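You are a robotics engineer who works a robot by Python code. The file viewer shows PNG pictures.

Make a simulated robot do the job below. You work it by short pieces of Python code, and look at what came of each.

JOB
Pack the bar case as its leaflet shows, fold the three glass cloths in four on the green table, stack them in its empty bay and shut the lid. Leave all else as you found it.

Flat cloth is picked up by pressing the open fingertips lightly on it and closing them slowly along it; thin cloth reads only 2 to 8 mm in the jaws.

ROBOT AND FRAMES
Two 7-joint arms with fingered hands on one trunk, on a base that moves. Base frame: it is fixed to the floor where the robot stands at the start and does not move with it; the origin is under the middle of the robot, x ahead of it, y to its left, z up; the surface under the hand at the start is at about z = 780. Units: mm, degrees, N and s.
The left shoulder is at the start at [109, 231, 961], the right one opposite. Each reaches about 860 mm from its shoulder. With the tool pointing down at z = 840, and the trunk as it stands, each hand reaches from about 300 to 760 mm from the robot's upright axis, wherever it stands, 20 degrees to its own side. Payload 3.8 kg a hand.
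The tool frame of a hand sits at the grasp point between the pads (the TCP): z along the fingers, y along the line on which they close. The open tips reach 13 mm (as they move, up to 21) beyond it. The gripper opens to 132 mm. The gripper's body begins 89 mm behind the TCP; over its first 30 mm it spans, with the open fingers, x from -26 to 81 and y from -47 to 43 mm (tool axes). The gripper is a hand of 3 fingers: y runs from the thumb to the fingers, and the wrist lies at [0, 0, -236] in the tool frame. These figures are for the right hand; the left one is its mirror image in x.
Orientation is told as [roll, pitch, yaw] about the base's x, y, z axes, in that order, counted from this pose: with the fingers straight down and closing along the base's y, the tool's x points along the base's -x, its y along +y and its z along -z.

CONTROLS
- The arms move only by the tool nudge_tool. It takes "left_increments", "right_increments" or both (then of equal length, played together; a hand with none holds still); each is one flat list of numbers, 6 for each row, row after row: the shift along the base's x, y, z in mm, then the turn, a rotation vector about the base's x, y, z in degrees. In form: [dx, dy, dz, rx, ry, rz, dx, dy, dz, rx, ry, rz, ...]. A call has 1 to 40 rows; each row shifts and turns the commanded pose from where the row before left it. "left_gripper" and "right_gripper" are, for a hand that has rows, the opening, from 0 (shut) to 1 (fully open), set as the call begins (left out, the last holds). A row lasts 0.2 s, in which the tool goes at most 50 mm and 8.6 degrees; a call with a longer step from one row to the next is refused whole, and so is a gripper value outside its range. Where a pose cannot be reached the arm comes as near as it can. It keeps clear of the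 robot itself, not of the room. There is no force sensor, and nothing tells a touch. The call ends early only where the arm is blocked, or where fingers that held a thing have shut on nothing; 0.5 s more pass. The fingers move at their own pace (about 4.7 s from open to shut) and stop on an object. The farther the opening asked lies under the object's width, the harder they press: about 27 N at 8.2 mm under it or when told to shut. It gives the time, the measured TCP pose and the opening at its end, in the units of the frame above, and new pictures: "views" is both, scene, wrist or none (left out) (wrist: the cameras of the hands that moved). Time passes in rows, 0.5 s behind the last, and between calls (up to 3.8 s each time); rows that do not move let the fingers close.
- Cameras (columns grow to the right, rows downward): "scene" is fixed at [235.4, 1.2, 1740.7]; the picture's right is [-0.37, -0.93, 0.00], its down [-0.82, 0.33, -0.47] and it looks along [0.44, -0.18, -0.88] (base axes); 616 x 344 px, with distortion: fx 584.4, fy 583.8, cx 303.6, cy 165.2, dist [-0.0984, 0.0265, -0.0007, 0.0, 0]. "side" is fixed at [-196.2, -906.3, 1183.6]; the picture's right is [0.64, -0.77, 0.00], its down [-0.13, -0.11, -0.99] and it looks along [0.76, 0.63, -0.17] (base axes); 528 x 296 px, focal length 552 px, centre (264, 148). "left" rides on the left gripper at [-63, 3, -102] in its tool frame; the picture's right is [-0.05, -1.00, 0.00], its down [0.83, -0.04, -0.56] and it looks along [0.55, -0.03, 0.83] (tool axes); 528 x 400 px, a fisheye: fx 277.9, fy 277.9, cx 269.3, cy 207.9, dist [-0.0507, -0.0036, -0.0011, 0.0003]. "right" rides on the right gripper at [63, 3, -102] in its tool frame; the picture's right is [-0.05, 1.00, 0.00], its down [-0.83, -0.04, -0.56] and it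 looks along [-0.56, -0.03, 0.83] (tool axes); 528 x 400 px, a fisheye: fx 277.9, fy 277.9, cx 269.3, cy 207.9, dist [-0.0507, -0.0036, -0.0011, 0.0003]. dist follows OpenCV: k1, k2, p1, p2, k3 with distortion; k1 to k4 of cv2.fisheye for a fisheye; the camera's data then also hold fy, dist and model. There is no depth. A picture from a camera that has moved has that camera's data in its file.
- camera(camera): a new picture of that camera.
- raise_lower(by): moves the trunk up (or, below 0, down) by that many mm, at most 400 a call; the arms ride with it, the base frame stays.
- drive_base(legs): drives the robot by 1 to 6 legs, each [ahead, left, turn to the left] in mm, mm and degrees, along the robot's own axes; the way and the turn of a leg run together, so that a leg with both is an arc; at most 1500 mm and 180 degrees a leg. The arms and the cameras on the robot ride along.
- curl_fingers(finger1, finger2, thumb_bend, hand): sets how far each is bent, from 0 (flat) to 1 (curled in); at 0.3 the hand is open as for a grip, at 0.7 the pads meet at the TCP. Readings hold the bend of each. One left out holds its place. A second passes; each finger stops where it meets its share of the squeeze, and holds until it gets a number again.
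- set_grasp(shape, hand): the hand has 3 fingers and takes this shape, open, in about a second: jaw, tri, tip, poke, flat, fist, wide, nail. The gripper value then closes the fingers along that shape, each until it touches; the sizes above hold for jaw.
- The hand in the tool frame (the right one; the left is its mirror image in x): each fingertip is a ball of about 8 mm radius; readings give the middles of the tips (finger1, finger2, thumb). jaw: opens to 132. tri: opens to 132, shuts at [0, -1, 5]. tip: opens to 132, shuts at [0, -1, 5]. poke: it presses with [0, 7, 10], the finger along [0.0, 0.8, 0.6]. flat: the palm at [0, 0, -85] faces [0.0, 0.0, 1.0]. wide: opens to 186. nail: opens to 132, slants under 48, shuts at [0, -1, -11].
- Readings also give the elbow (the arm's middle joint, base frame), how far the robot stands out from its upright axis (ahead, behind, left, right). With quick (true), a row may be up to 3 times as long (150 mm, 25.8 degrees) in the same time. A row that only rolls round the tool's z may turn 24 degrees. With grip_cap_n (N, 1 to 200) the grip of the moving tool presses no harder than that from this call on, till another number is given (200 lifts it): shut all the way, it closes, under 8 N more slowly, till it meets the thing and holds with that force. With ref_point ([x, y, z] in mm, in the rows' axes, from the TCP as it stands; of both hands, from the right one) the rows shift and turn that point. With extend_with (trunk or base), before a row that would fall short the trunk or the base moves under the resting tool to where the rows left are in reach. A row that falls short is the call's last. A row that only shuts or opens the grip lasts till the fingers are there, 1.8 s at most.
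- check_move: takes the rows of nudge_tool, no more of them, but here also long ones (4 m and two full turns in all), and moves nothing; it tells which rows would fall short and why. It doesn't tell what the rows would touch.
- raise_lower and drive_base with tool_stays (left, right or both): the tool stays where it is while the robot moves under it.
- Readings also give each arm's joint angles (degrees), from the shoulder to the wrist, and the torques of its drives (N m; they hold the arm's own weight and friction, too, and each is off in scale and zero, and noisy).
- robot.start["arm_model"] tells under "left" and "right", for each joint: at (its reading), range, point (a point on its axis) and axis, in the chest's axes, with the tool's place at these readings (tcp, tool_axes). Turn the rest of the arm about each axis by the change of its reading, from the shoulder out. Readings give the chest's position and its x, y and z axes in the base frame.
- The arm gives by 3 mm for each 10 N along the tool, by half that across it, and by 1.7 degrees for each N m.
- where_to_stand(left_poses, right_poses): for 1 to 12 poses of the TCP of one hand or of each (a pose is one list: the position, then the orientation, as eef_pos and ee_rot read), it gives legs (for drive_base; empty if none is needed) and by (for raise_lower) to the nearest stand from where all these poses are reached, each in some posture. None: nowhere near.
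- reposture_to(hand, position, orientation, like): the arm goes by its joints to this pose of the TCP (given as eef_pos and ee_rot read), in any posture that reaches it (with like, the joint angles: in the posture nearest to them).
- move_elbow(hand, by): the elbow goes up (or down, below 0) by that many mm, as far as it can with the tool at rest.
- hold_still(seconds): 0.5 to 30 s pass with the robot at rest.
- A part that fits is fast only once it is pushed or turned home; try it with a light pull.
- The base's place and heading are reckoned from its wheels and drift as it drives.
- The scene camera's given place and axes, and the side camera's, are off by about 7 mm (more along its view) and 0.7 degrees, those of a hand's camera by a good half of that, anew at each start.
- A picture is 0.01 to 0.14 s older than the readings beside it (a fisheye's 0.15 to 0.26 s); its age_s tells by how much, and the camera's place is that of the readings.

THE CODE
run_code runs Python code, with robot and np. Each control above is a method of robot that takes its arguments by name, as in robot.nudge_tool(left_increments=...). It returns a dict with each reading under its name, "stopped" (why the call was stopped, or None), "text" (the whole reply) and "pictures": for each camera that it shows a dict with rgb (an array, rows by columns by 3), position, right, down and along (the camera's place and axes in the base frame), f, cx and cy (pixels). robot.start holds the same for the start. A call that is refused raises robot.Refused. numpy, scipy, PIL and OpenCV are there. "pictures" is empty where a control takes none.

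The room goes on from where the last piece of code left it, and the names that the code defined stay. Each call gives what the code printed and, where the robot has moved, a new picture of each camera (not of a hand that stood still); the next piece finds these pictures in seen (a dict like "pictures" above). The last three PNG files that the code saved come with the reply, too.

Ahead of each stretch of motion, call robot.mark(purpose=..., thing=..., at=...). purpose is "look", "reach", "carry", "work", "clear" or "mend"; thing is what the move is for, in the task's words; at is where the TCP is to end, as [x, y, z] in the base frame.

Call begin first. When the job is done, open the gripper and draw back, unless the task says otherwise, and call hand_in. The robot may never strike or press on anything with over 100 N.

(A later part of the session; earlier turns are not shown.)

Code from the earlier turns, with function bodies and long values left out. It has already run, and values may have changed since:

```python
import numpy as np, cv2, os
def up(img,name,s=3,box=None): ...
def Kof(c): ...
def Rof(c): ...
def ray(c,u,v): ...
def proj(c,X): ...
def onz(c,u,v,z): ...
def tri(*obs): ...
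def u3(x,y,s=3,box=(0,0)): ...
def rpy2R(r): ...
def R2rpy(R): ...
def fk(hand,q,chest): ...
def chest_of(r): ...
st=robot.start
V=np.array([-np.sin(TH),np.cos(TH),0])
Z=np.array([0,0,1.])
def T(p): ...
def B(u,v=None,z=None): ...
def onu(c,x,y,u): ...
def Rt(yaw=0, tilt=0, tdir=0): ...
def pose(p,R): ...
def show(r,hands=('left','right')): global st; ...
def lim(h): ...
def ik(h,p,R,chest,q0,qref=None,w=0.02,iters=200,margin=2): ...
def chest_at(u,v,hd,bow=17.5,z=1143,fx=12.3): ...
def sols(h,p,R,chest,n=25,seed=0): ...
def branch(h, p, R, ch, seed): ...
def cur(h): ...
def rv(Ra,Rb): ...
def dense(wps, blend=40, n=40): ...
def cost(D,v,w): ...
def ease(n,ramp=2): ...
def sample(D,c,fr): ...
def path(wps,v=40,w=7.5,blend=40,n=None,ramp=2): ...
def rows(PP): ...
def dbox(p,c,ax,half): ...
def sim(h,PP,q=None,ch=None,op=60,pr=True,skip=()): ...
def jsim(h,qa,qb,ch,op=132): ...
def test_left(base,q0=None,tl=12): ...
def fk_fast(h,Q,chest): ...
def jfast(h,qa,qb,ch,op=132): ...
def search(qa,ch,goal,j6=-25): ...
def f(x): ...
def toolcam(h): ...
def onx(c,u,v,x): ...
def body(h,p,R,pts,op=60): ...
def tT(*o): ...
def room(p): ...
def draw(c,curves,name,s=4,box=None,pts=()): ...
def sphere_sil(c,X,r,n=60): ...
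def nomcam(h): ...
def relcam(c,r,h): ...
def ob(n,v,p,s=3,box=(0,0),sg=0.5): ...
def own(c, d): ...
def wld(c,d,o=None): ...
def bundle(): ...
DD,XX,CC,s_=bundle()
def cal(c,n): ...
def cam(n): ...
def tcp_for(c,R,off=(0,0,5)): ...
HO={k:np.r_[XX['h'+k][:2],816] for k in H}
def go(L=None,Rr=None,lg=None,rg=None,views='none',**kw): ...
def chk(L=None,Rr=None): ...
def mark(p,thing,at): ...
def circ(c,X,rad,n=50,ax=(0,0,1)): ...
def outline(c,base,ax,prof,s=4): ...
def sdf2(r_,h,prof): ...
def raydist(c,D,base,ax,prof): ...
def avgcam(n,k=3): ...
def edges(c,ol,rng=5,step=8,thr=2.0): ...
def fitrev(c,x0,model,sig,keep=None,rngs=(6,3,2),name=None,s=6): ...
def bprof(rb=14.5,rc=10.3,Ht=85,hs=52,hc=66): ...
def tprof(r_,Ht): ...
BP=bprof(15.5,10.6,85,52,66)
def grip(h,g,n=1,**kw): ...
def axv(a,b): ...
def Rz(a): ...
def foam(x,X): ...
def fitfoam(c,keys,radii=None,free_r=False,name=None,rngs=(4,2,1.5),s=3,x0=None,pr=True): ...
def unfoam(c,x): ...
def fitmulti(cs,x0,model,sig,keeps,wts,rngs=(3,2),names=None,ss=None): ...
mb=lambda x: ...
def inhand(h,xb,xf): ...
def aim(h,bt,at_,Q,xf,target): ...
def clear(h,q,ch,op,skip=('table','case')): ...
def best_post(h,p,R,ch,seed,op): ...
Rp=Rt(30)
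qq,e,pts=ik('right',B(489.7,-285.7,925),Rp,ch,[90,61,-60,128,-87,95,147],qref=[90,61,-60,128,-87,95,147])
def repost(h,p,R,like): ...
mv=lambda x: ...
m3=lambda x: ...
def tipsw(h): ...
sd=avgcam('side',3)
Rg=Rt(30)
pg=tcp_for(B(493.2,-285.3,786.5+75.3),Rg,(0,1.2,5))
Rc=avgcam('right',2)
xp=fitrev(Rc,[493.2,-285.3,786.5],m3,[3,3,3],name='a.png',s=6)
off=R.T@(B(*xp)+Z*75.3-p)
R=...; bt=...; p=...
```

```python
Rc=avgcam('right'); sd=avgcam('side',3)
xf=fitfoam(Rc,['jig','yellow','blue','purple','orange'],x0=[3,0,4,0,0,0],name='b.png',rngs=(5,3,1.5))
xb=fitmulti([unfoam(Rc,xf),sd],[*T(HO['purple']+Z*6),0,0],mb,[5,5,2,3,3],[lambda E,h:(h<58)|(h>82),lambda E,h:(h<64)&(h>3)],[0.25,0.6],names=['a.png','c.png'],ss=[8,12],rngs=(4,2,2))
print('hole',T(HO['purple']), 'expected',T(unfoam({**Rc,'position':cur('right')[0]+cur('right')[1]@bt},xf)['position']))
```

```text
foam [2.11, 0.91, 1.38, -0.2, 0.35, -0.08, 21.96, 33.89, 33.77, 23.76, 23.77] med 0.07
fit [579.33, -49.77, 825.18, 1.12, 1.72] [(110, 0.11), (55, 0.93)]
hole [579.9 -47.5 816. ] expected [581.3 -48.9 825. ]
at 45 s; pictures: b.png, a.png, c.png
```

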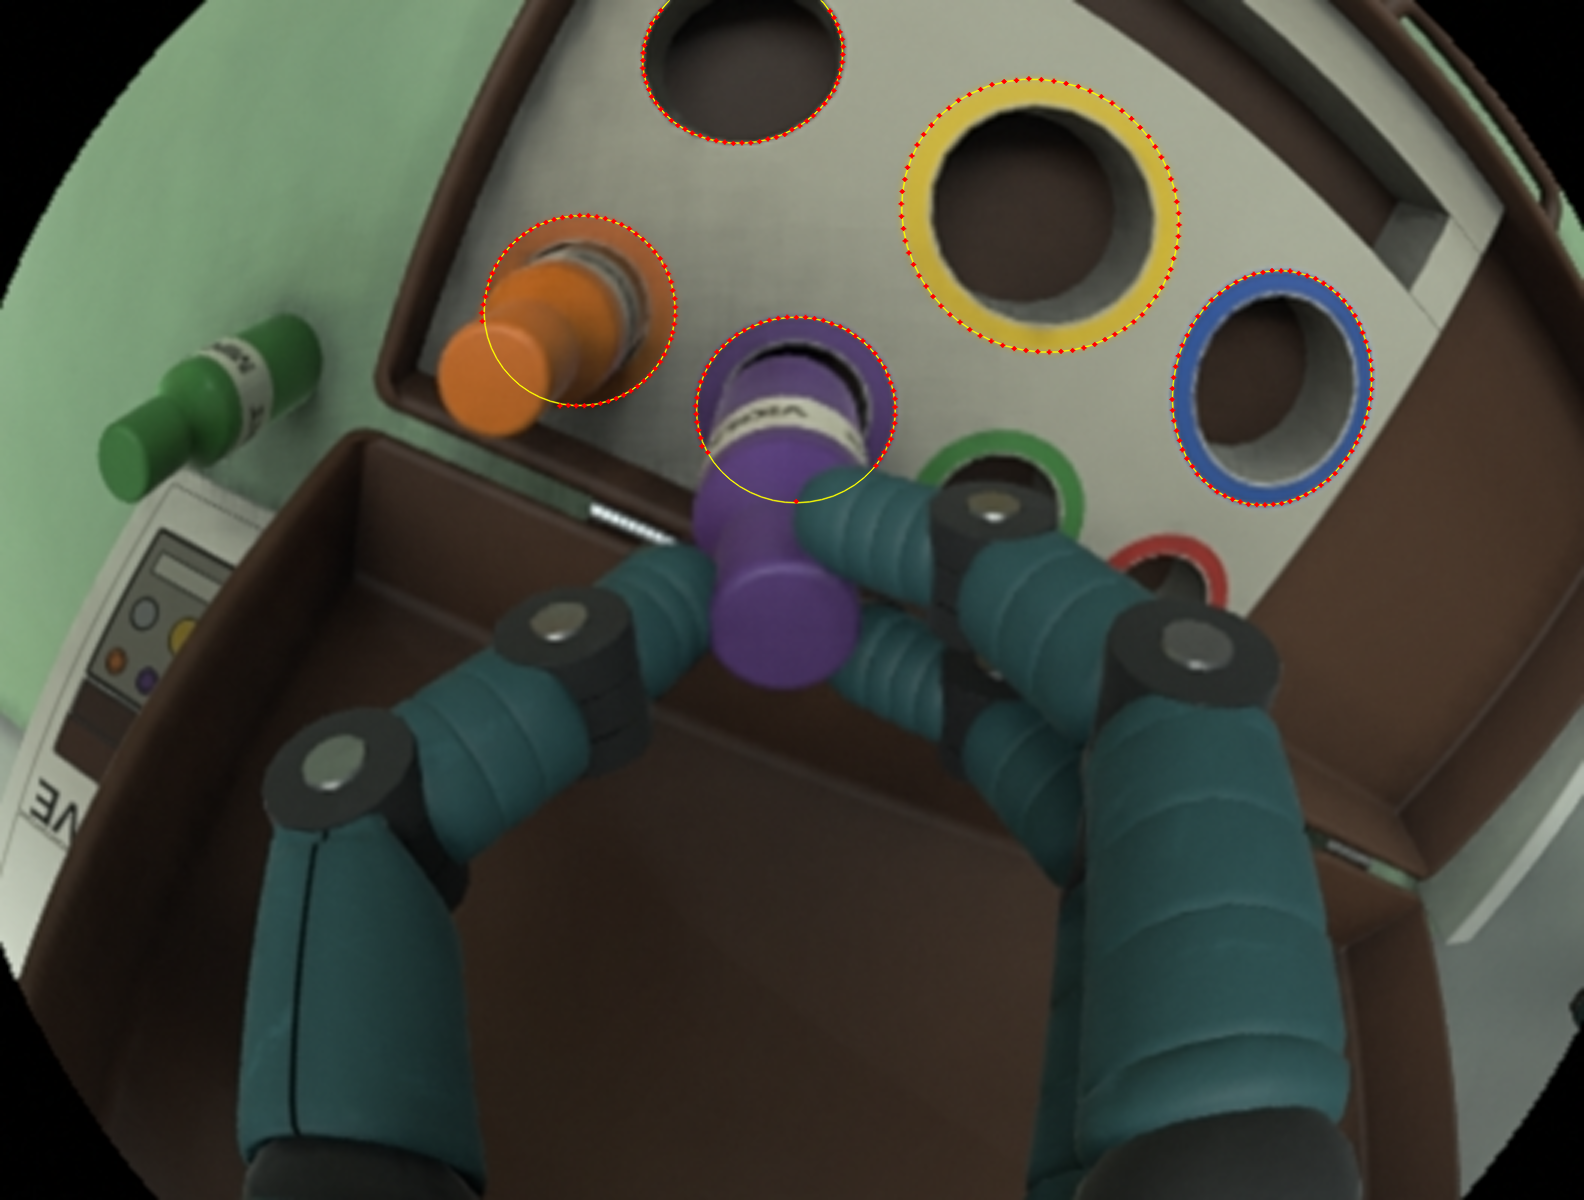

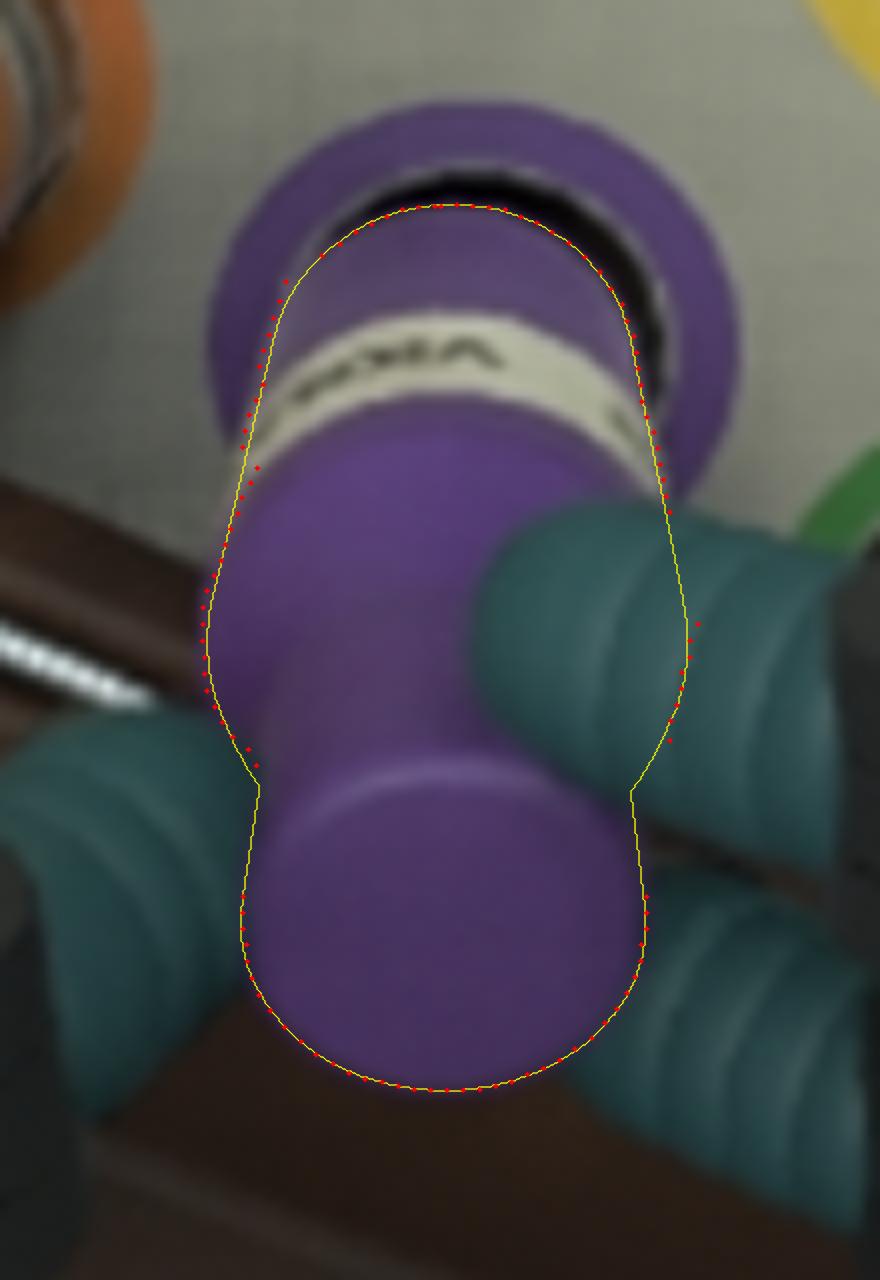

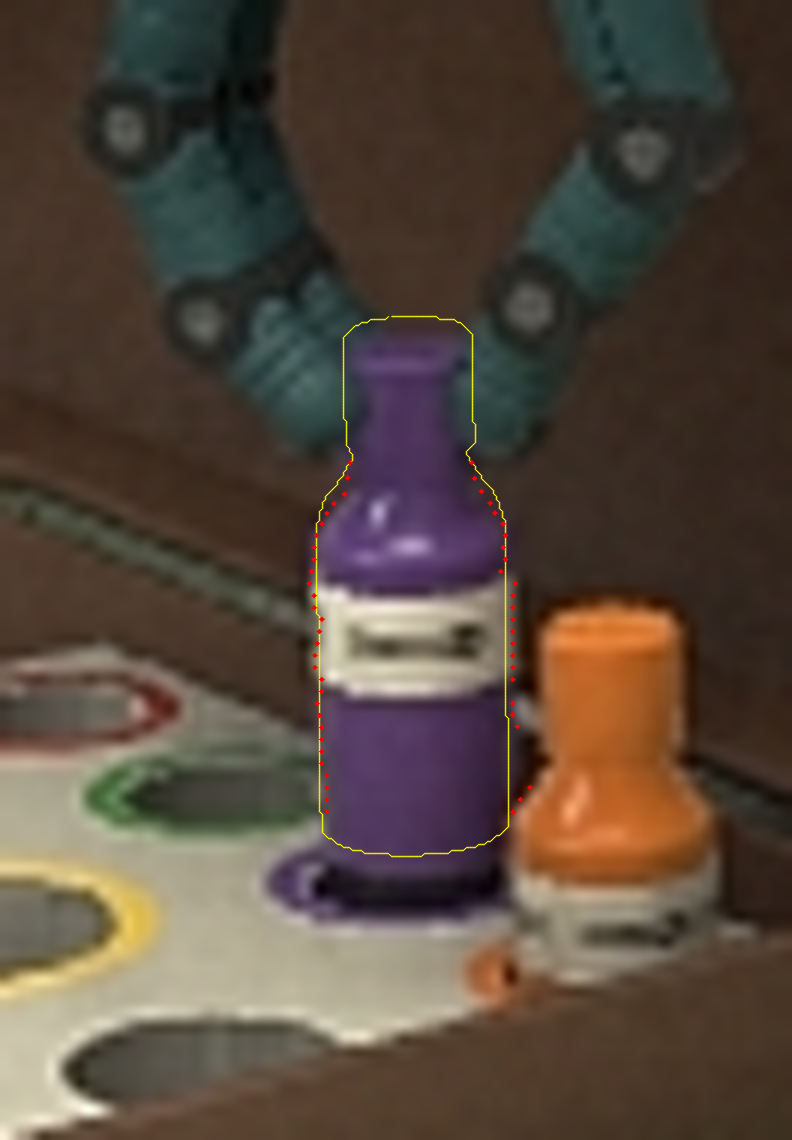

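```python
mb2=lambda x:(B(*x[:3]),axv(x[3],x[4]),bprof(x[5],x[6],85,52,66))
xb=fitmulti([unfoam(Rc,xf),sd],[580,-49.3,822.5,1,1,15.8,10.8],mb2,[5,5,1,3,3,.5,.5],[lambda E,h:(h<58)|(h>82),lambda E,h:(h<64)],[0.25,0.6],names=['a.png','c.png'],ss=[8,12],rngs=(2,1.5))
```

```text
fit [580.77, -49.28, 821.29, 1.6, 1.96, 16.18, 11.03] [(111, 0.11), (74, 0.53)]
at 45 s; pictures: a.png, c.png
```

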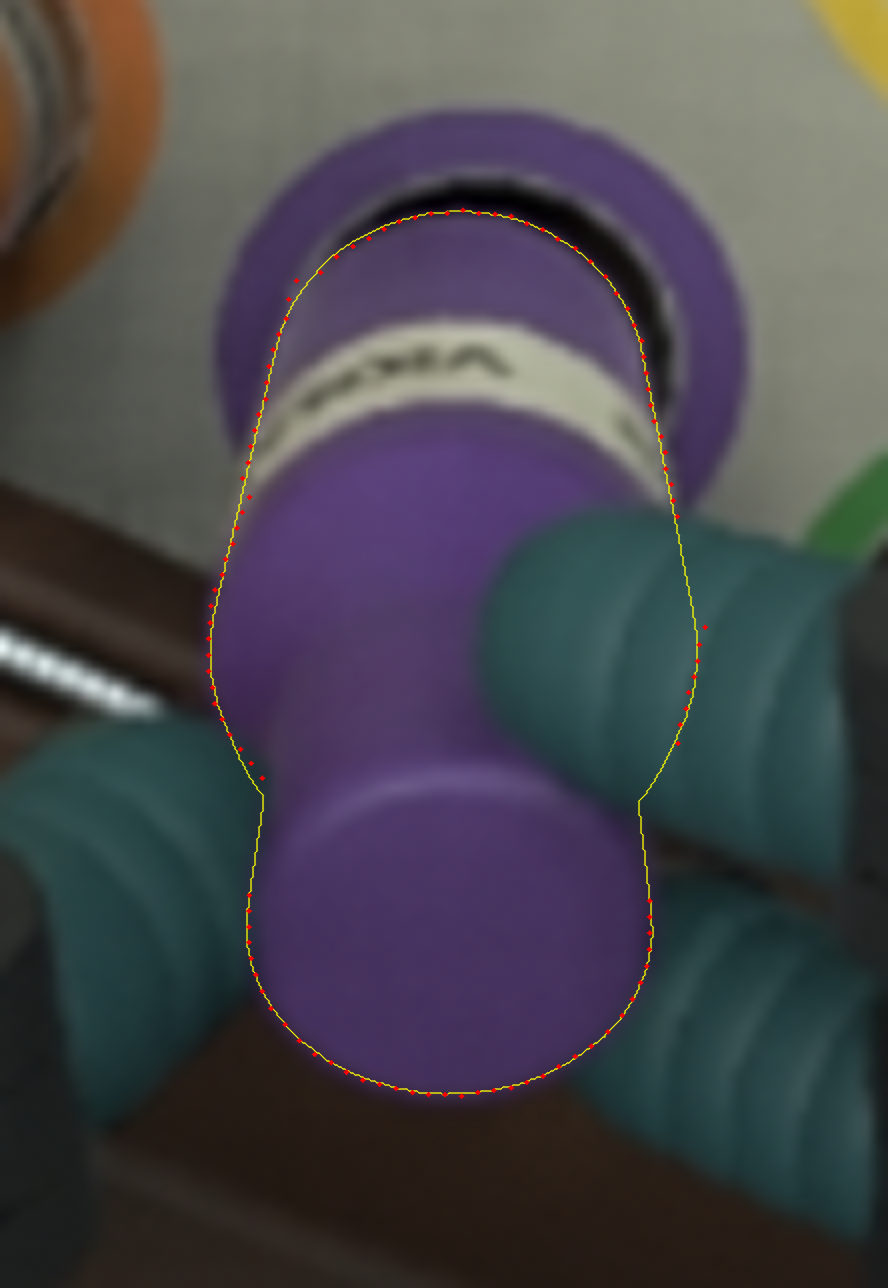

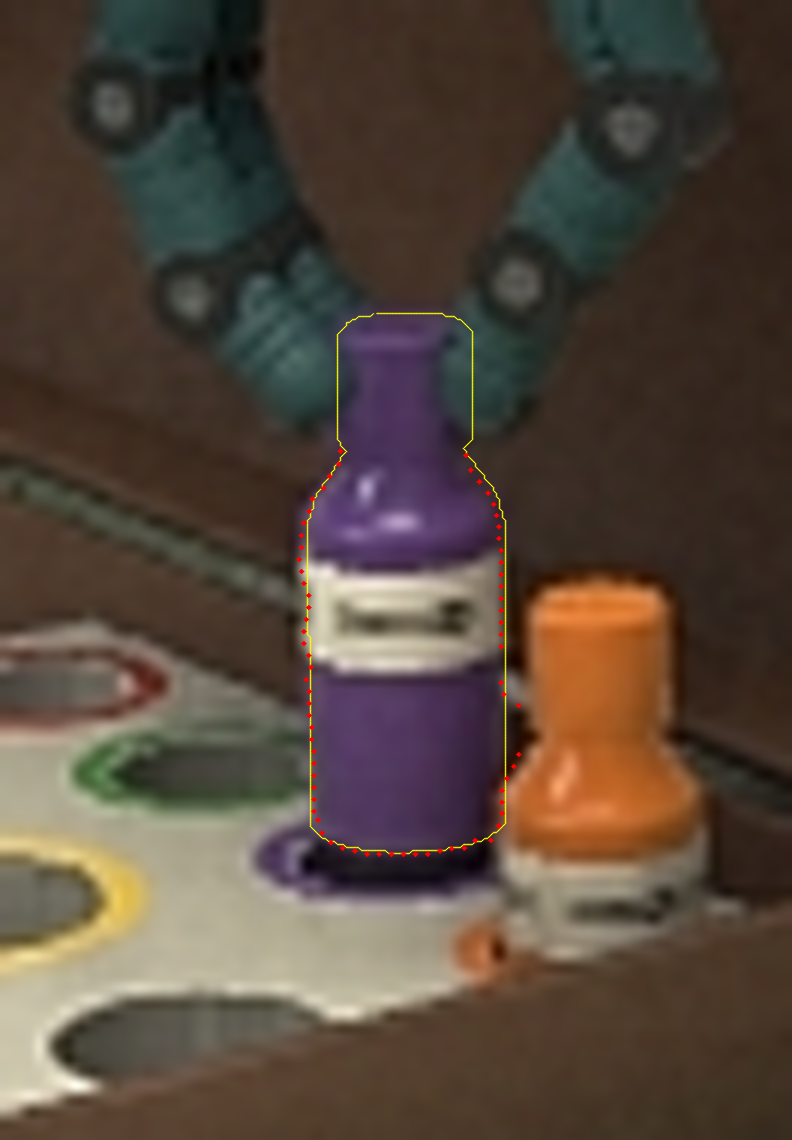

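```python
BP=bprof(16.0,10.95,85,52,66)
def insert(h,hole,xb,xf,depth=27.3,thing='',top=1.5):
    bt,at_,Q=inhand(h,xb,xf); p,R=cur(h)
    p1,R1_=aim(h,bt,at_,Q,xf,hole+Z*top); p2,_=aim(h,bt,at_,Q,xf,hole-Z*depth)
    mark('carry',thing,p2); print('corr',T(p1-p),np.degrees(rv(R,R1_)))
    pm=p1+Z*max(0,(p[2]-p1[2])*0.4)
    PP=[(p,R),(pm,R1_),(p1,R1_)]+[(p1+(p2-p1)*f,R1_) for f in(0.08,0.2,0.38,0.58,0.78,0.92,1)]
    return go(PP,None) if h=='left' else go(None,PP)
xb=np.array([580.4,-49.3,822,1.2,1.5])
r=insert('right',HO['purple'],xb,xf,thing='purple bottle')
Rc2=avgcam('right',2); sd=avgcam('side',2)
up(np.hstack([Rc['rgb'][90:240,200:330],Rc2['rgb'][90:240,200:330]]),'a.png',6)
draw(sd,[outline(sd,HO['purple']-Z*27.5,Z,BP)],'c.png',12,(190,190,260,260))
```

```text
corr [-2.2 -0.4 -4.5] [ 1.2 -1.5 -0. ]
t 47.1 stopped None
right T [580.4 -48.5 873.6] rpy [0.7, -1.8, 18.8] w 11.9 q [99.1, 18.2, -70.8, 80.5, -99.6, 89.3, 142.0] elbowT [ 506.  -346.1 1108.9]
chestT [ 142.2 -151.4 1144.2] bow 17.3 base [94.6, -173.3, -11.5] out [490.0, 280.0, 610.0, 300.0] travel [-439.0, 43.0]
   right off [-0.5  0.3  0.4] [-0.2 -0.1  0. ]
at 47 s; pictures: scene, right, side, a.png, c.png
```

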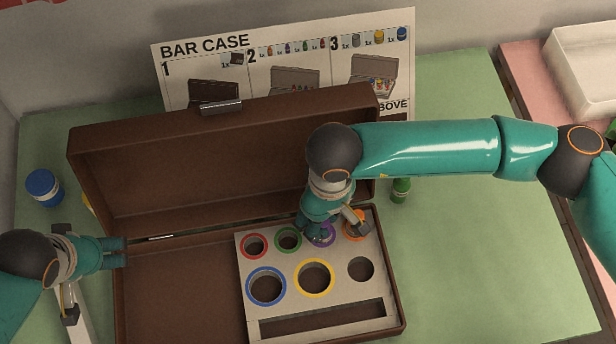

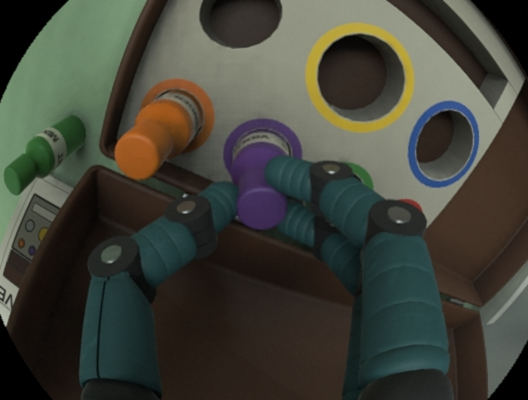

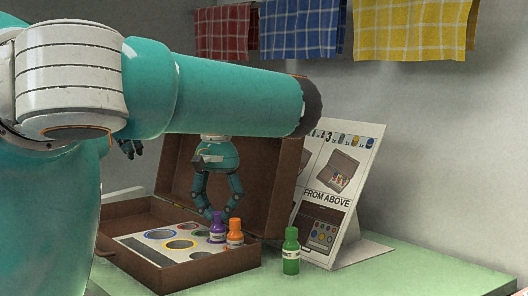

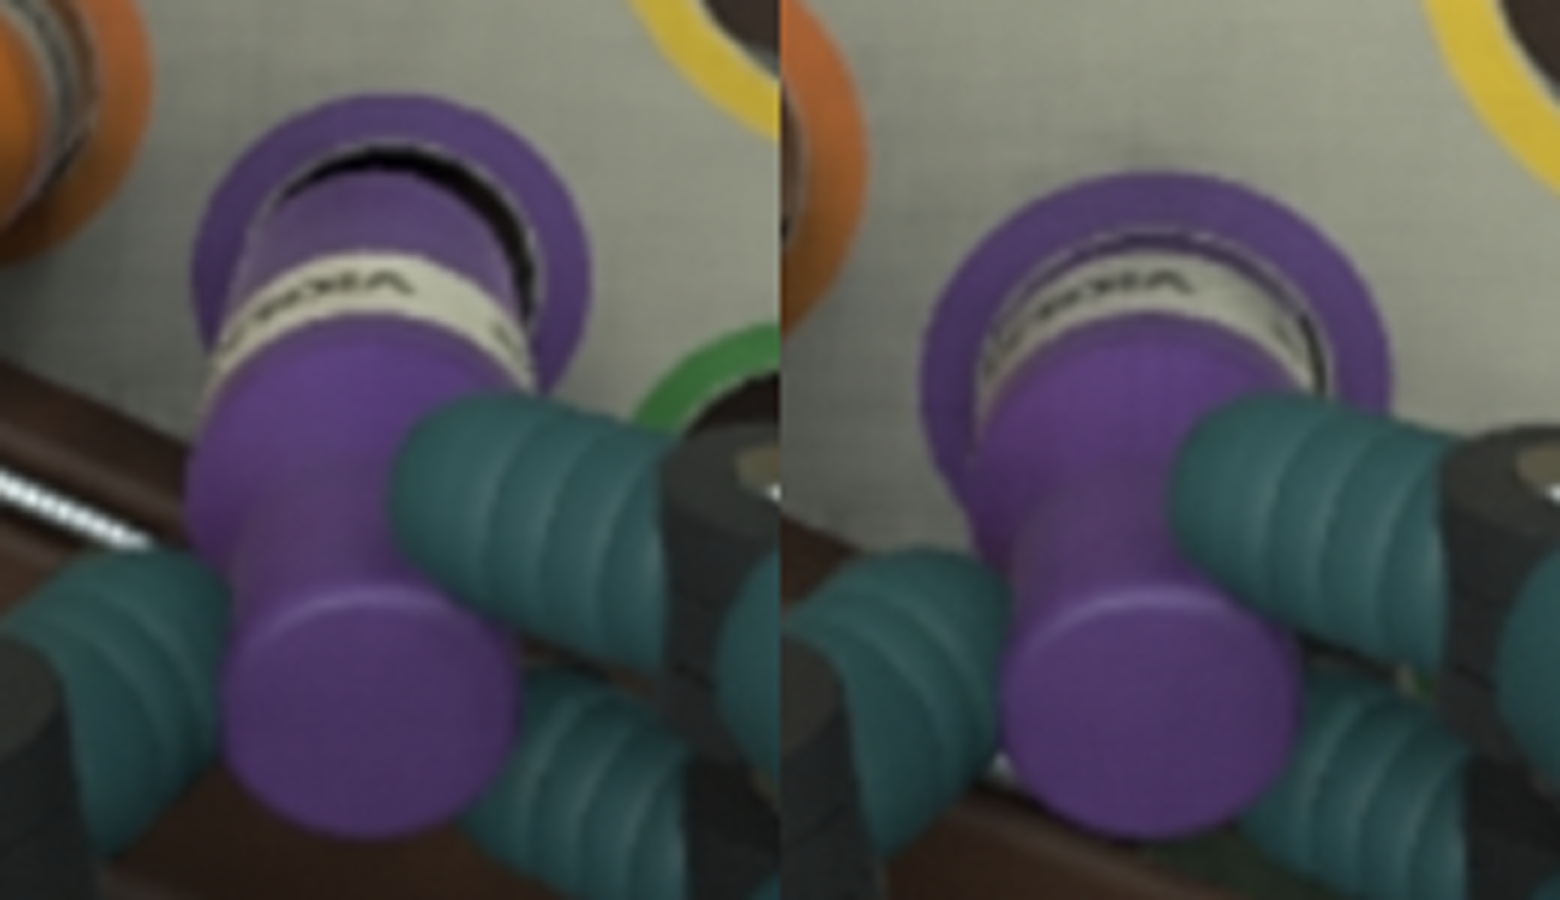

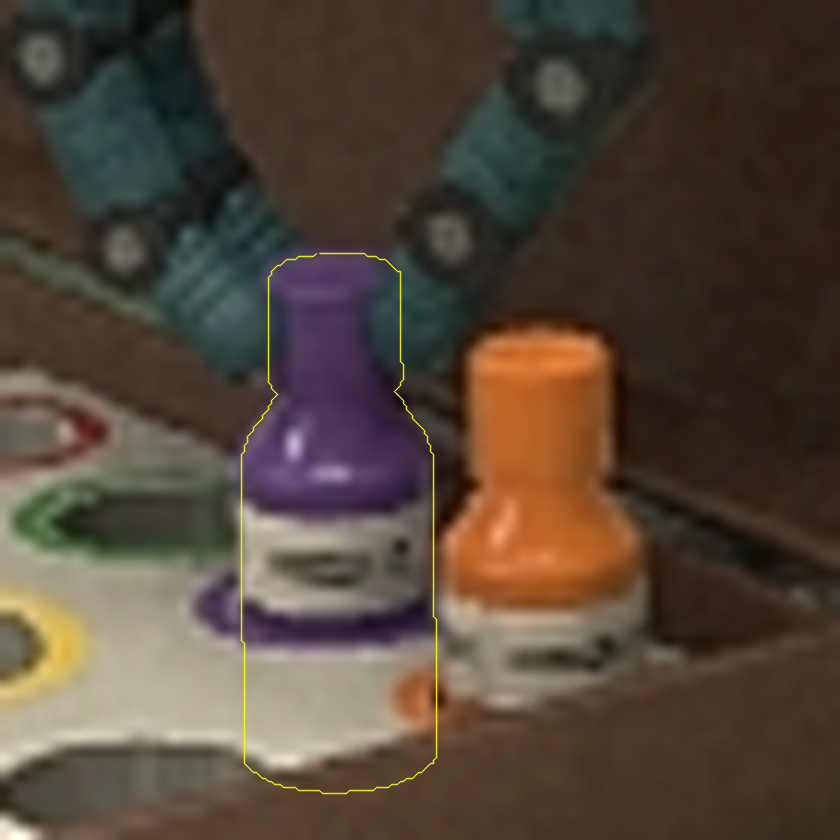

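```python
mark('clear','purple bottle',cur('right')[0]+Z*45)
r=grip('right',0.29)
p,R=cur('right'); Rg=Rt(50); pg=tcp_for(B(640.5,-200.7,783.5+75.3),Rg,(0,1,5))
PP=path([(p,R),(p+B(-4,0,50),R,25),(B(580,-185,925),Rt(45),40),(pg+B(-3,-2,40),Rg)],v=35)
q=sim('right',PP,op=40); t=chk(None,PP); sim('right',path([PP[-1],(pg,Rg)]),q,op=40)
if 'every row is in reach' in t:
    mark('reach','green bottle',pg); r=go(None,PP)
    Rc=avgcam('right',2); m3=lambda x:(B(*x[:3]),Z,BP); xp=fitrev(Rc,[640.5,-200.7,783.5],m3,[5,5,3],name='a.png',s=6)
```

```text
t 48.3 stopped None
right T [580.3 -48.4 873.8] rpy [0.7, -1.8, 18.8] w 36.6 q [99.1, 18.2, -70.8, 80.5, -99.6, 89.3, 142.0] elbowT [ 506.  -346.1 1108.9]
chestT [ 142.2 -151.4 1144.2] bow 17.3 base [94.6, -173.3, -11.5] out [500.0, 280.0, 610.0, 300.0] travel [-439.0, 43.0]
  tips [[11.5, 26.8, 5.4], [-11.9, 27.1, 6.2], [0.5, -28.3, 5.1]]
right 9 rows err 0.0 q [ 96.  40. -67.  88. -95.  93. 108.] elb [ 501. -469. 1128.] margin [68. 41. 77. 45. 65. 20. 29.] dq 9 {'case': (39, 'fing', 1), 'lid': (18, 'palm', 9)}
every row is in reach
right fingertips at the last pose, as now bent (base frame): [[558.0, -313.0, 899.0], [577.0, -298.0, 898.0], [602.0, -350.0, 899.0]]
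right 2 rows err 0.0 q [ 93.  38. -69.  86. -98.  89. 107.] elb [ 500. -465. 1108.] margin [76. 61. 78. 56. 66. 24. 64.] dq 2 {'case': (27, 'fing', 2), 'lid': (10, 'palm', 2)}
t 50.6 stopped None
right T [ 638.2 -204.8  903.7] rpy [0.0, -0.3, 38.2] w 37.0 q [95.4, 40.3, -67.0, 88.8, -94.9, 92.6, 108.6] elbowT [ 500.  -470.7 1128. ]
chestT [ 142.3 -151.5 1144.2] bow 17.3 base [94.6, -173.3, -11.5] out [570.0, 280.0, 610.0, 390.0] travel [-439.0, 43.0]
   right off [-0.  -1.4 -0.1] [ 0.2 -0.2 -0.3]
fit [642.94, -200.06, 784.69] n 98 med 0.09
at 51 s; pictures: scene, right, side, a.png
```

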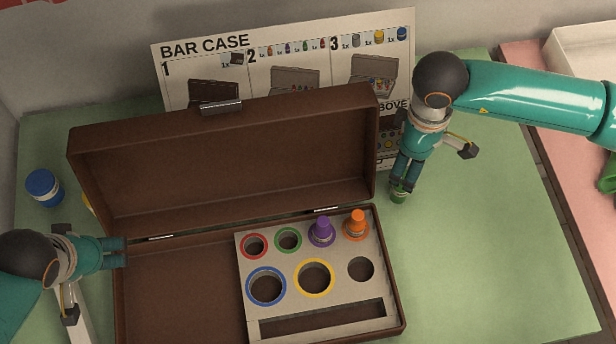

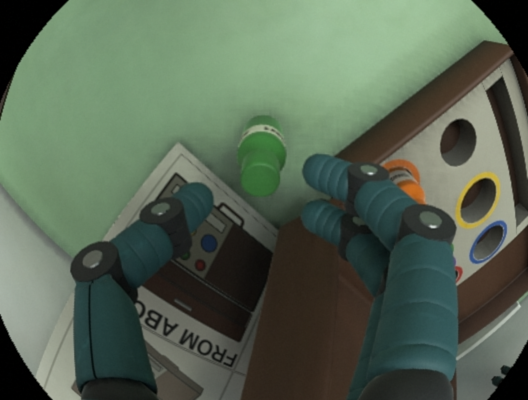

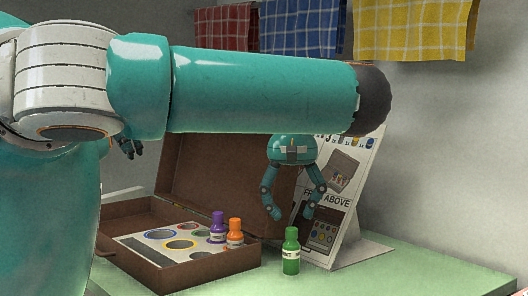

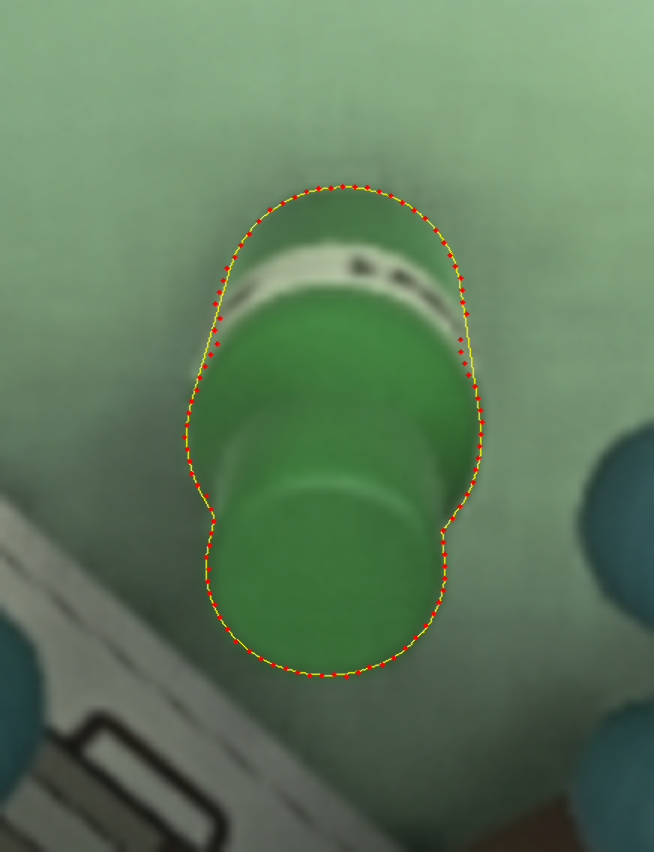

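```python
sc=avgcam('scene',2); up(sc['rgb'],'a.png',8,(360,40,490,210))
p,R=cur('right')
def onplane(c,u,v,p0,n): d=ray(c,u,v); o=np.array(c['position']); return o+d*((p0-o)@n)/(d@n)
for uv in[(396,110),(396,125),(404,108)]: print(R.T@(onplane(sc,*uv,p-B(3,0,3),R[:,1])-p+B(3,0,3)))
print('lid',T(onplane(CC['S'],*u3(1137,315),B(0,-150,0),V)),tT((CC['S'],*u3(1137,315)),(CC['SD'],*u3(858,381))),tT((CC['S'],*u3(1108,245)),(CC['SD'],*u3(915,393))),tT((CC['S'],*u3(1124,590)),(CC['SD'],*u3(800,712))))
```

```text
[ -46.4    0.  -133. ]
[-40.8   0.  -96.4]
[ -35.8    0.  -146.2]
lid [ 684.5 -150.  1024.4] (array([ 671.8, -144.7, 1046. ]), [1.0, 1.0]) (array([ 722.5, -143.9, 1034.2]), [0.7, 0.7]) (array([ 622.5, -148. ,  838.8]), [0.9, 0.9])
at 51 s; pictures: a.png
```

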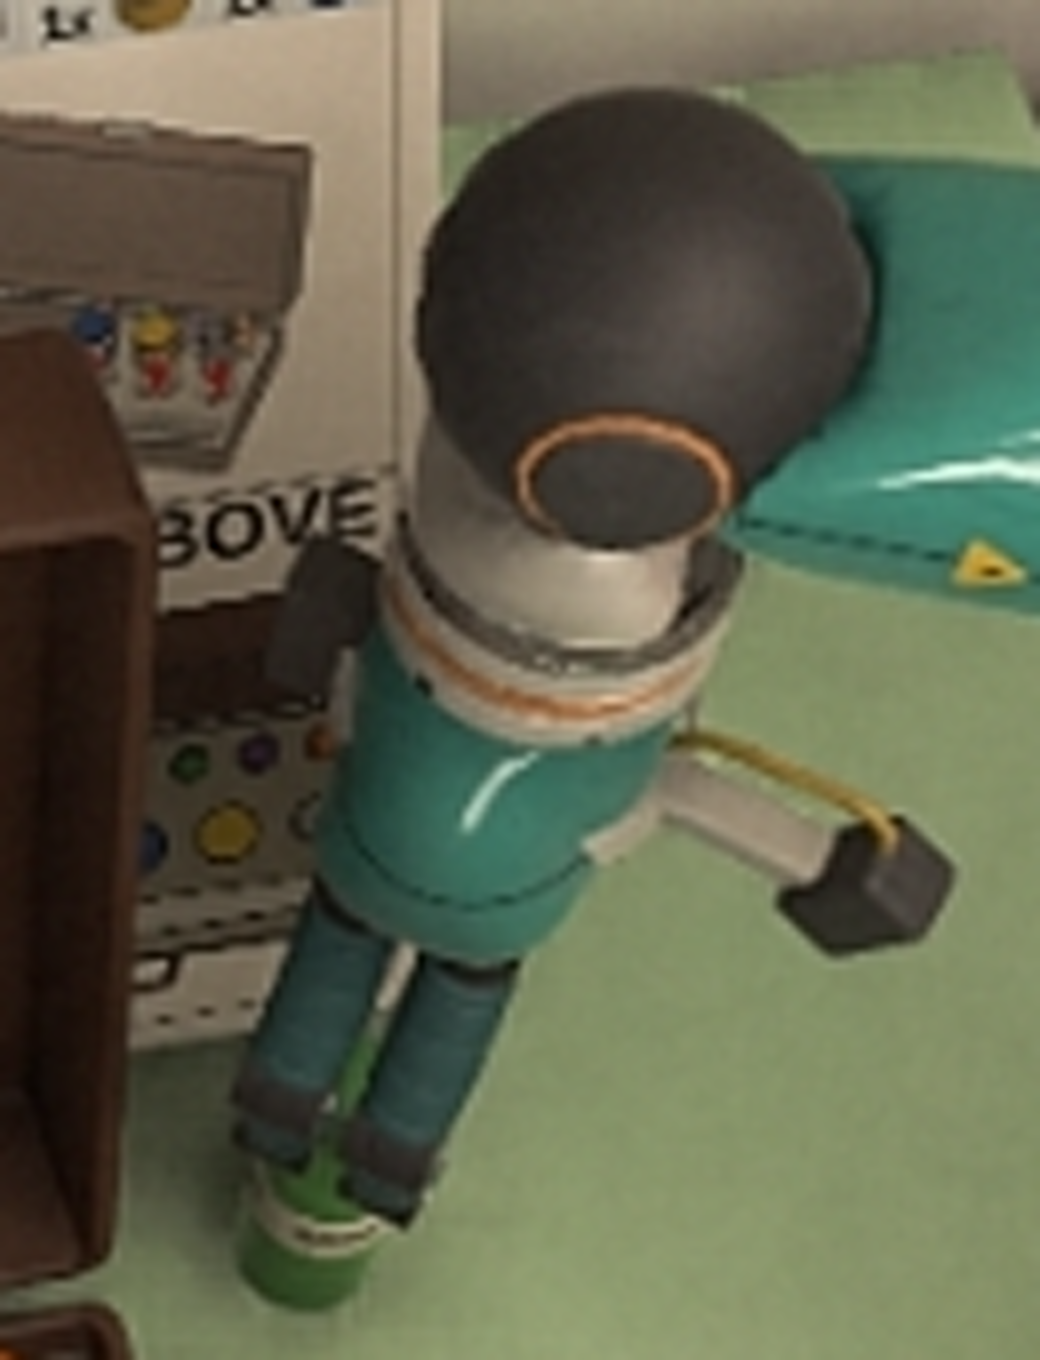

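```python
pg=tcp_for(B(*xp)+Z*75.3,Rg,(0,0.6,5))
mark('reach','green bottle',pg)
r=go(None,path([cur('right'),(pg+B(0,0,22),Rg,10),(pg,Rg)],v=16,ramp=1))
Rc=avgcam('right',2); xp=fitrev(Rc,xp,m3,[3,3,2])
p,R=cur('right'); off=R.T@(B(*xp)+Z*75.3-p); print('cap in tool',off)
if np.abs(off-[0,0.6,5]).max()<3:
    r=grip('right',0.0,grip_cap_n=12)
    p,R=cur('right'); bt=R.T@(B(*xp)-p)
    Rh=Rz(-15)@R; ph=HO['green']+B(2,1,1.5+6)-Rh@bt
    PP=path([(p,R),(p+B(-3,-3,72),R,30),(B(535,-185,940),R,60),(ph+B(-60,-25,32),Rh,45),(ph+B(-5,0,25),Rh,20),(ph,Rh)],v=35)
    q=sim('right',PP,op=16); t=chk(None,PP)
    if 'every row is in reach' in t and 8<st['right_grip_width']<24:
        mark('carry','green bottle',ph); r=go(None,PP); print(q)
        Rc=avgcam('right'); sd=avgcam('side',3)
        xf=fitfoam(Rc,['jig','yellow','blue','green','purple'],x0=[2,1,1.5,0,0,0],name='b.png',rngs=(5,3,1.5))
        p,R=cur('right'); b0=T(unfoam({**Rc,'position':p+R@bt},xf)['position']); print('expected',b0)
        mb=lambda x:(B(*x[:3]),axv(x[3],x[4]),BP)
        xb=fitmulti([unfoam(Rc,xf),sd],[*b0,0,0],mb,[5,5,1.5,3,3],[lambda E,h:(h<58)|(h>82),lambda E,h:(h<64)],[0.25,0.6],names=['a.png','c.png'],ss=[8,12],rngs=(4,2,2))
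        print('hole',T(HO['green']))
```

```text
t 51.7 stopped None
right T [ 643.9 -199.8  864.5] rpy [0.0, 0.2, 38.5] w 37.0 q [92.9, 37.7, -69.2, 85.4, -97.7, 89.6, 106.9] elbowT [ 500.  -461.6 1108.1]
chestT [ 142.3 -151.5 1144.2] bow 17.3 base [94.6, -173.3, -11.5] out [580.0, 280.0, 610.0, 380.0] travel [-439.0, 43.0]
   right off [ 0.5  0.6 -0.5] [-0.1  0.2  0. ]
fit [642.62, -199.62, 781.56] n 127 med 0.10
cap in tool [0.6 1.1 7.6]
t 53.5 stopped None
right T [ 643.7 -199.6  864.5] rpy [0.0, 0.1, 38.6] w 13.2 q [92.9, 37.7, -69.1, 85.5, -97.8, 89.5, 106.9] elbowT [ 500.  -461.6 1108.1]
chestT [ 142.2 -151.4 1144.2] bow 17.3 base [94.6, -173.3, -11.5] out [570.0, 280.0, 610.0, 380.0] travel [-439.0, 43.0]
  tips [[12.2, 14.2, 5.3], [-12.3, 14.6, 4.9], [0.5, -14.3, 4.2]]
right 14 rows err 0.0 q [107.   7. -70.  63. -95.  92. 133.] elb [ 492. -273. 1137.] margin [62. 30. 77. 37. 67. 18. 27.] dq 11 {'case': (43, 'fing', 1), 'lid': (9, 'palm', 1)}
every row is in reach
right fingertips at the last pose, as now bent (base frame): [[556.0, -97.0, 902.0], [578.0, -87.0, 902.0], [579.0, -119.0, 903.0]]
t 56.8 stopped None
right T [582.6  11.5 906.5] rpy [0.1, 0.1, 23.8] w 13.2 q [106.9, 6.8, -70.0, 62.7, -95.2, 91.8, 132.5] elbowT [ 491.4 -273.5 1137.1]
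chestT [ 142.2 -151.4 1144.2] bow 17.3 base [94.6, -173.3, -11.5] out [500.0, 280.0, 610.0, 320.0] travel [-439.0, 43.0]
   right off [-0.4  0.4  0.1] [0.1 0.  0.2]
[107.    6.8 -70.1  62.7 -95.2  91.8 132.7]
foam [0.56, 1.64, 2.93, -0.19, 0.28, -0.06, 22.1, 33.91, 33.78, 23.75, 23.76] med 0.07
expected [580.8  10.3 820.5]
fit [580.39, 10.13, 825.01, -0.19, 1.18] [(110, 0.09), (75, 0.5)]
hole [580.   10.3 816. ]
at 57 s; pictures: scene, right, side, b.png, a.png, c.png
```

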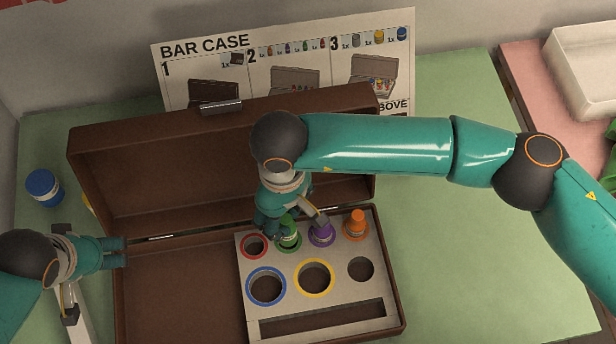

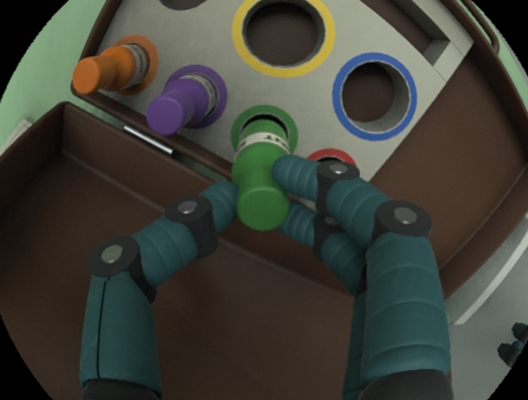

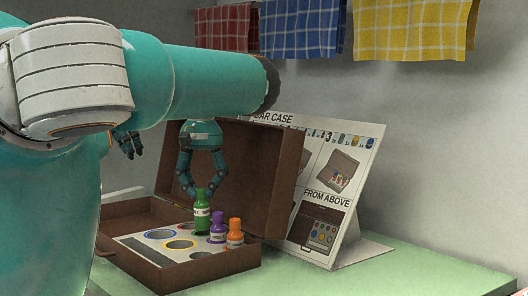

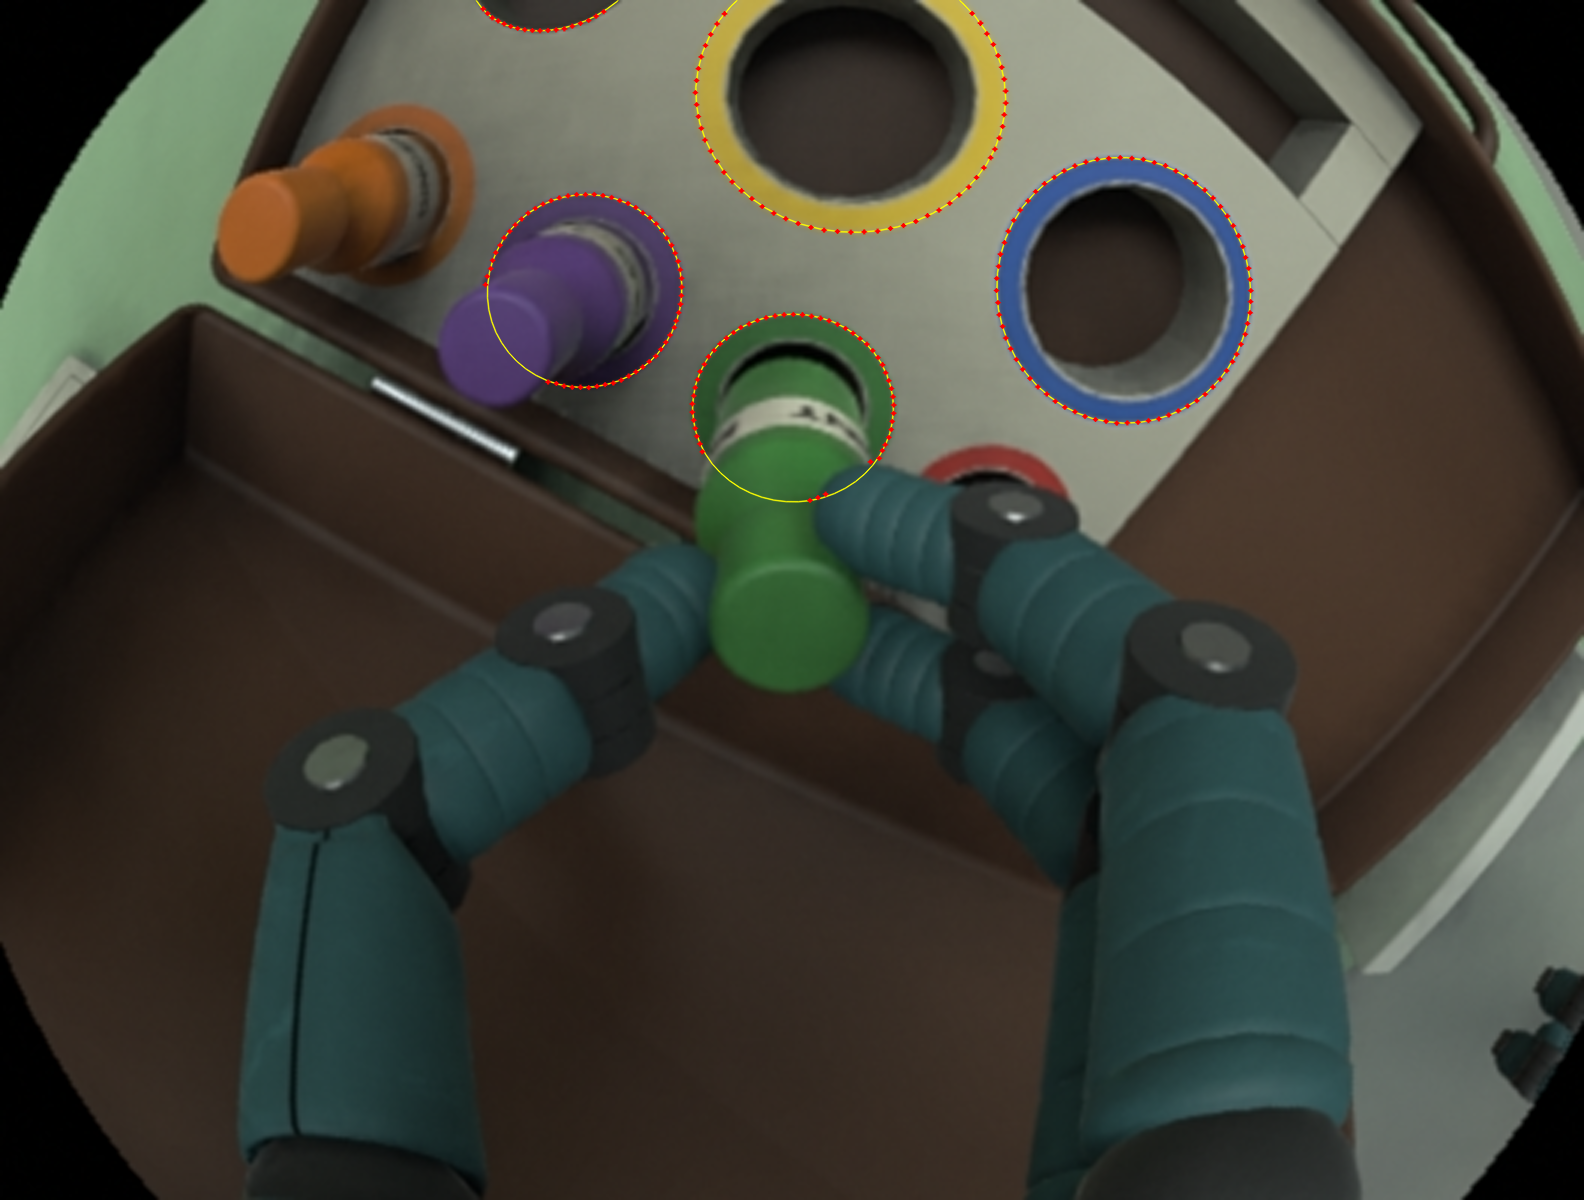

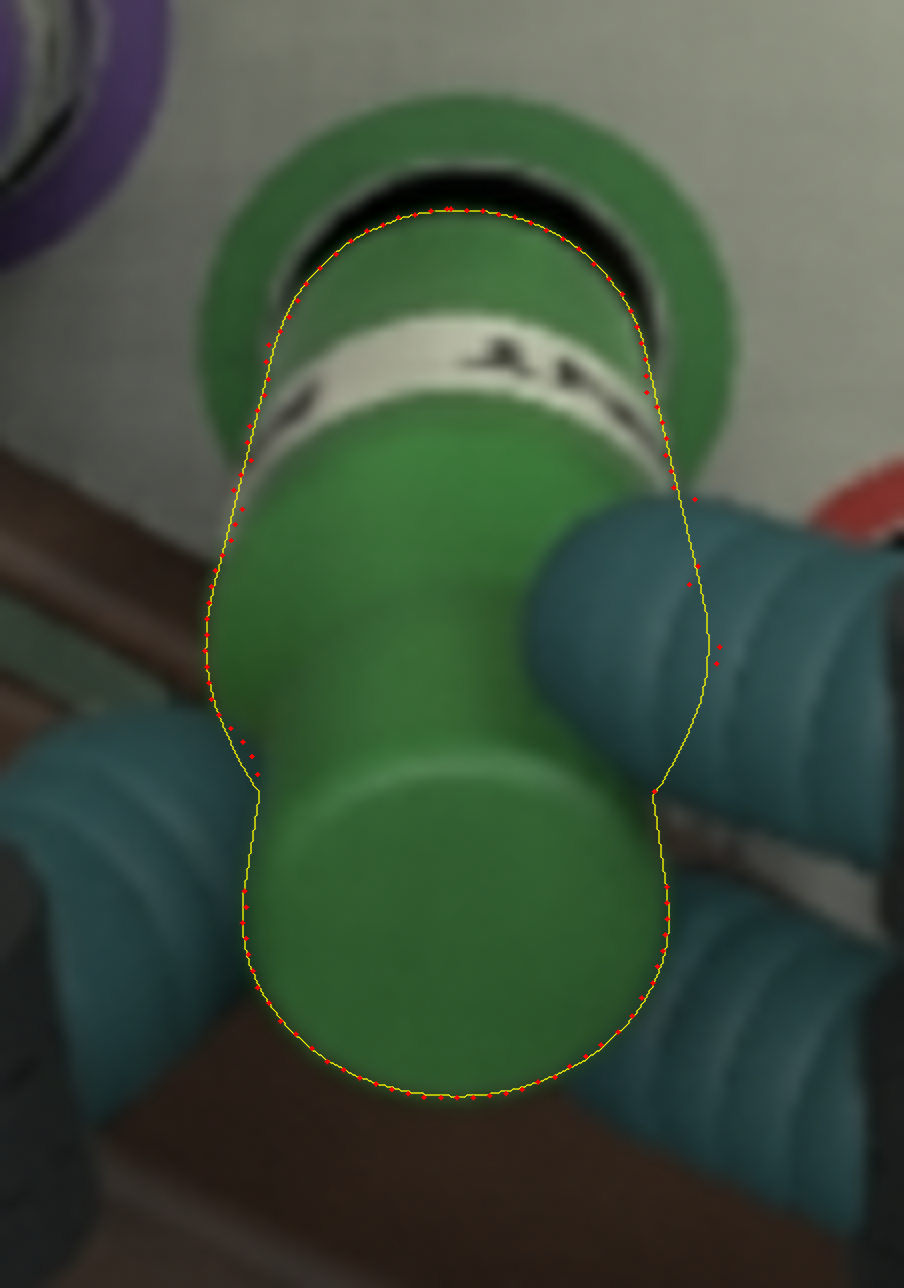

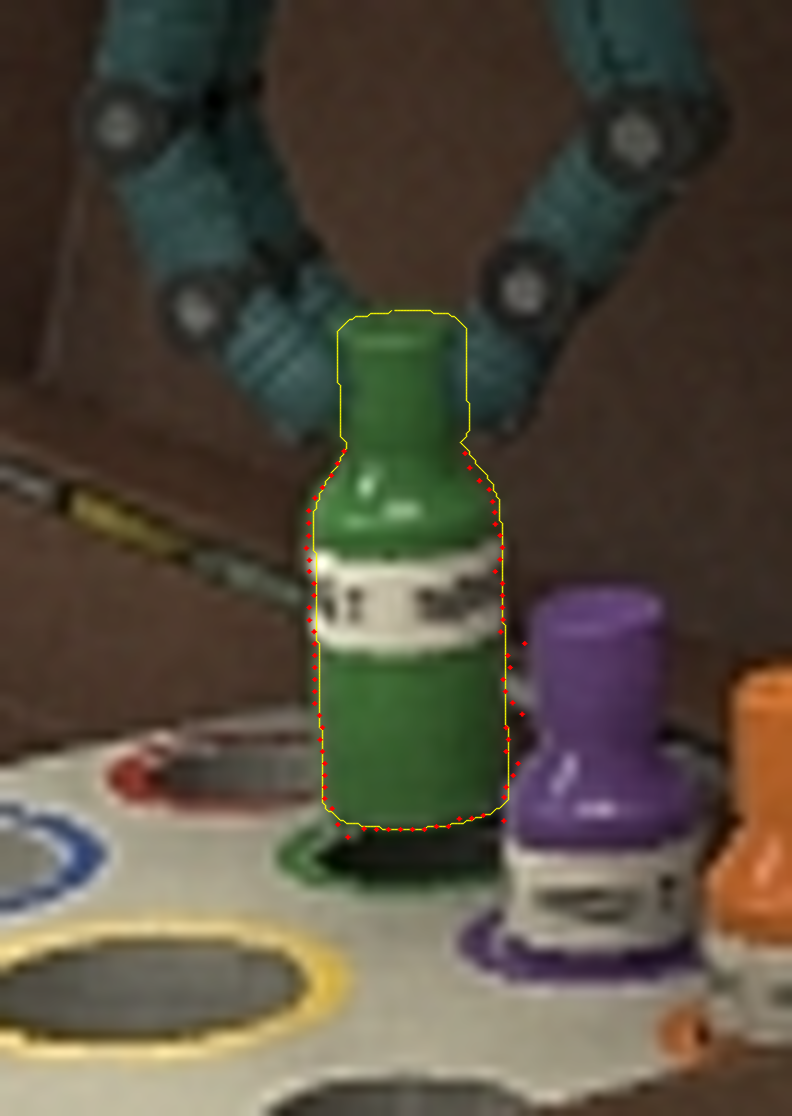

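```python
r=insert('right',HO['green'],xb,xf,thing='green bottle',depth=26.5)
Rc2=avgcam('right',2); sd=avgcam('side',2)
up(np.hstack([Rc['rgb'][90:240,200:330],Rc2['rgb'][90:240,200:330]]),'a.png',5)
draw(sd,[outline(sd,HO[k]-Z*27.5,Z,BP) for k in('green','purple')],'c.png',12,(180,190,260,260))
```

```text
corr [-0.2 -1.4 -7.5] [ 1.2 -0.   0. ]
t 58.8 stopped None
right T [582.7   9.8 871.3] rpy [1.2, -0.3, 23.8] w 13.2 q [103.4, 6.8, -71.8, 63.2, -97.1, 88.2, 132.1] elbowT [ 491.4 -278.5 1115.9]
chestT [ 142.3 -151.4 1144.2] bow 17.3 base [94.6, -173.3, -11.5] out [500.0, 280.0, 610.0, 310.0] travel [-439.0, 43.0]
   right off [ 0.2 -0.5  0.3] [-0.   0.1  0. ]
at 59 s; pictures: scene, right, side, a.png, c.png
```

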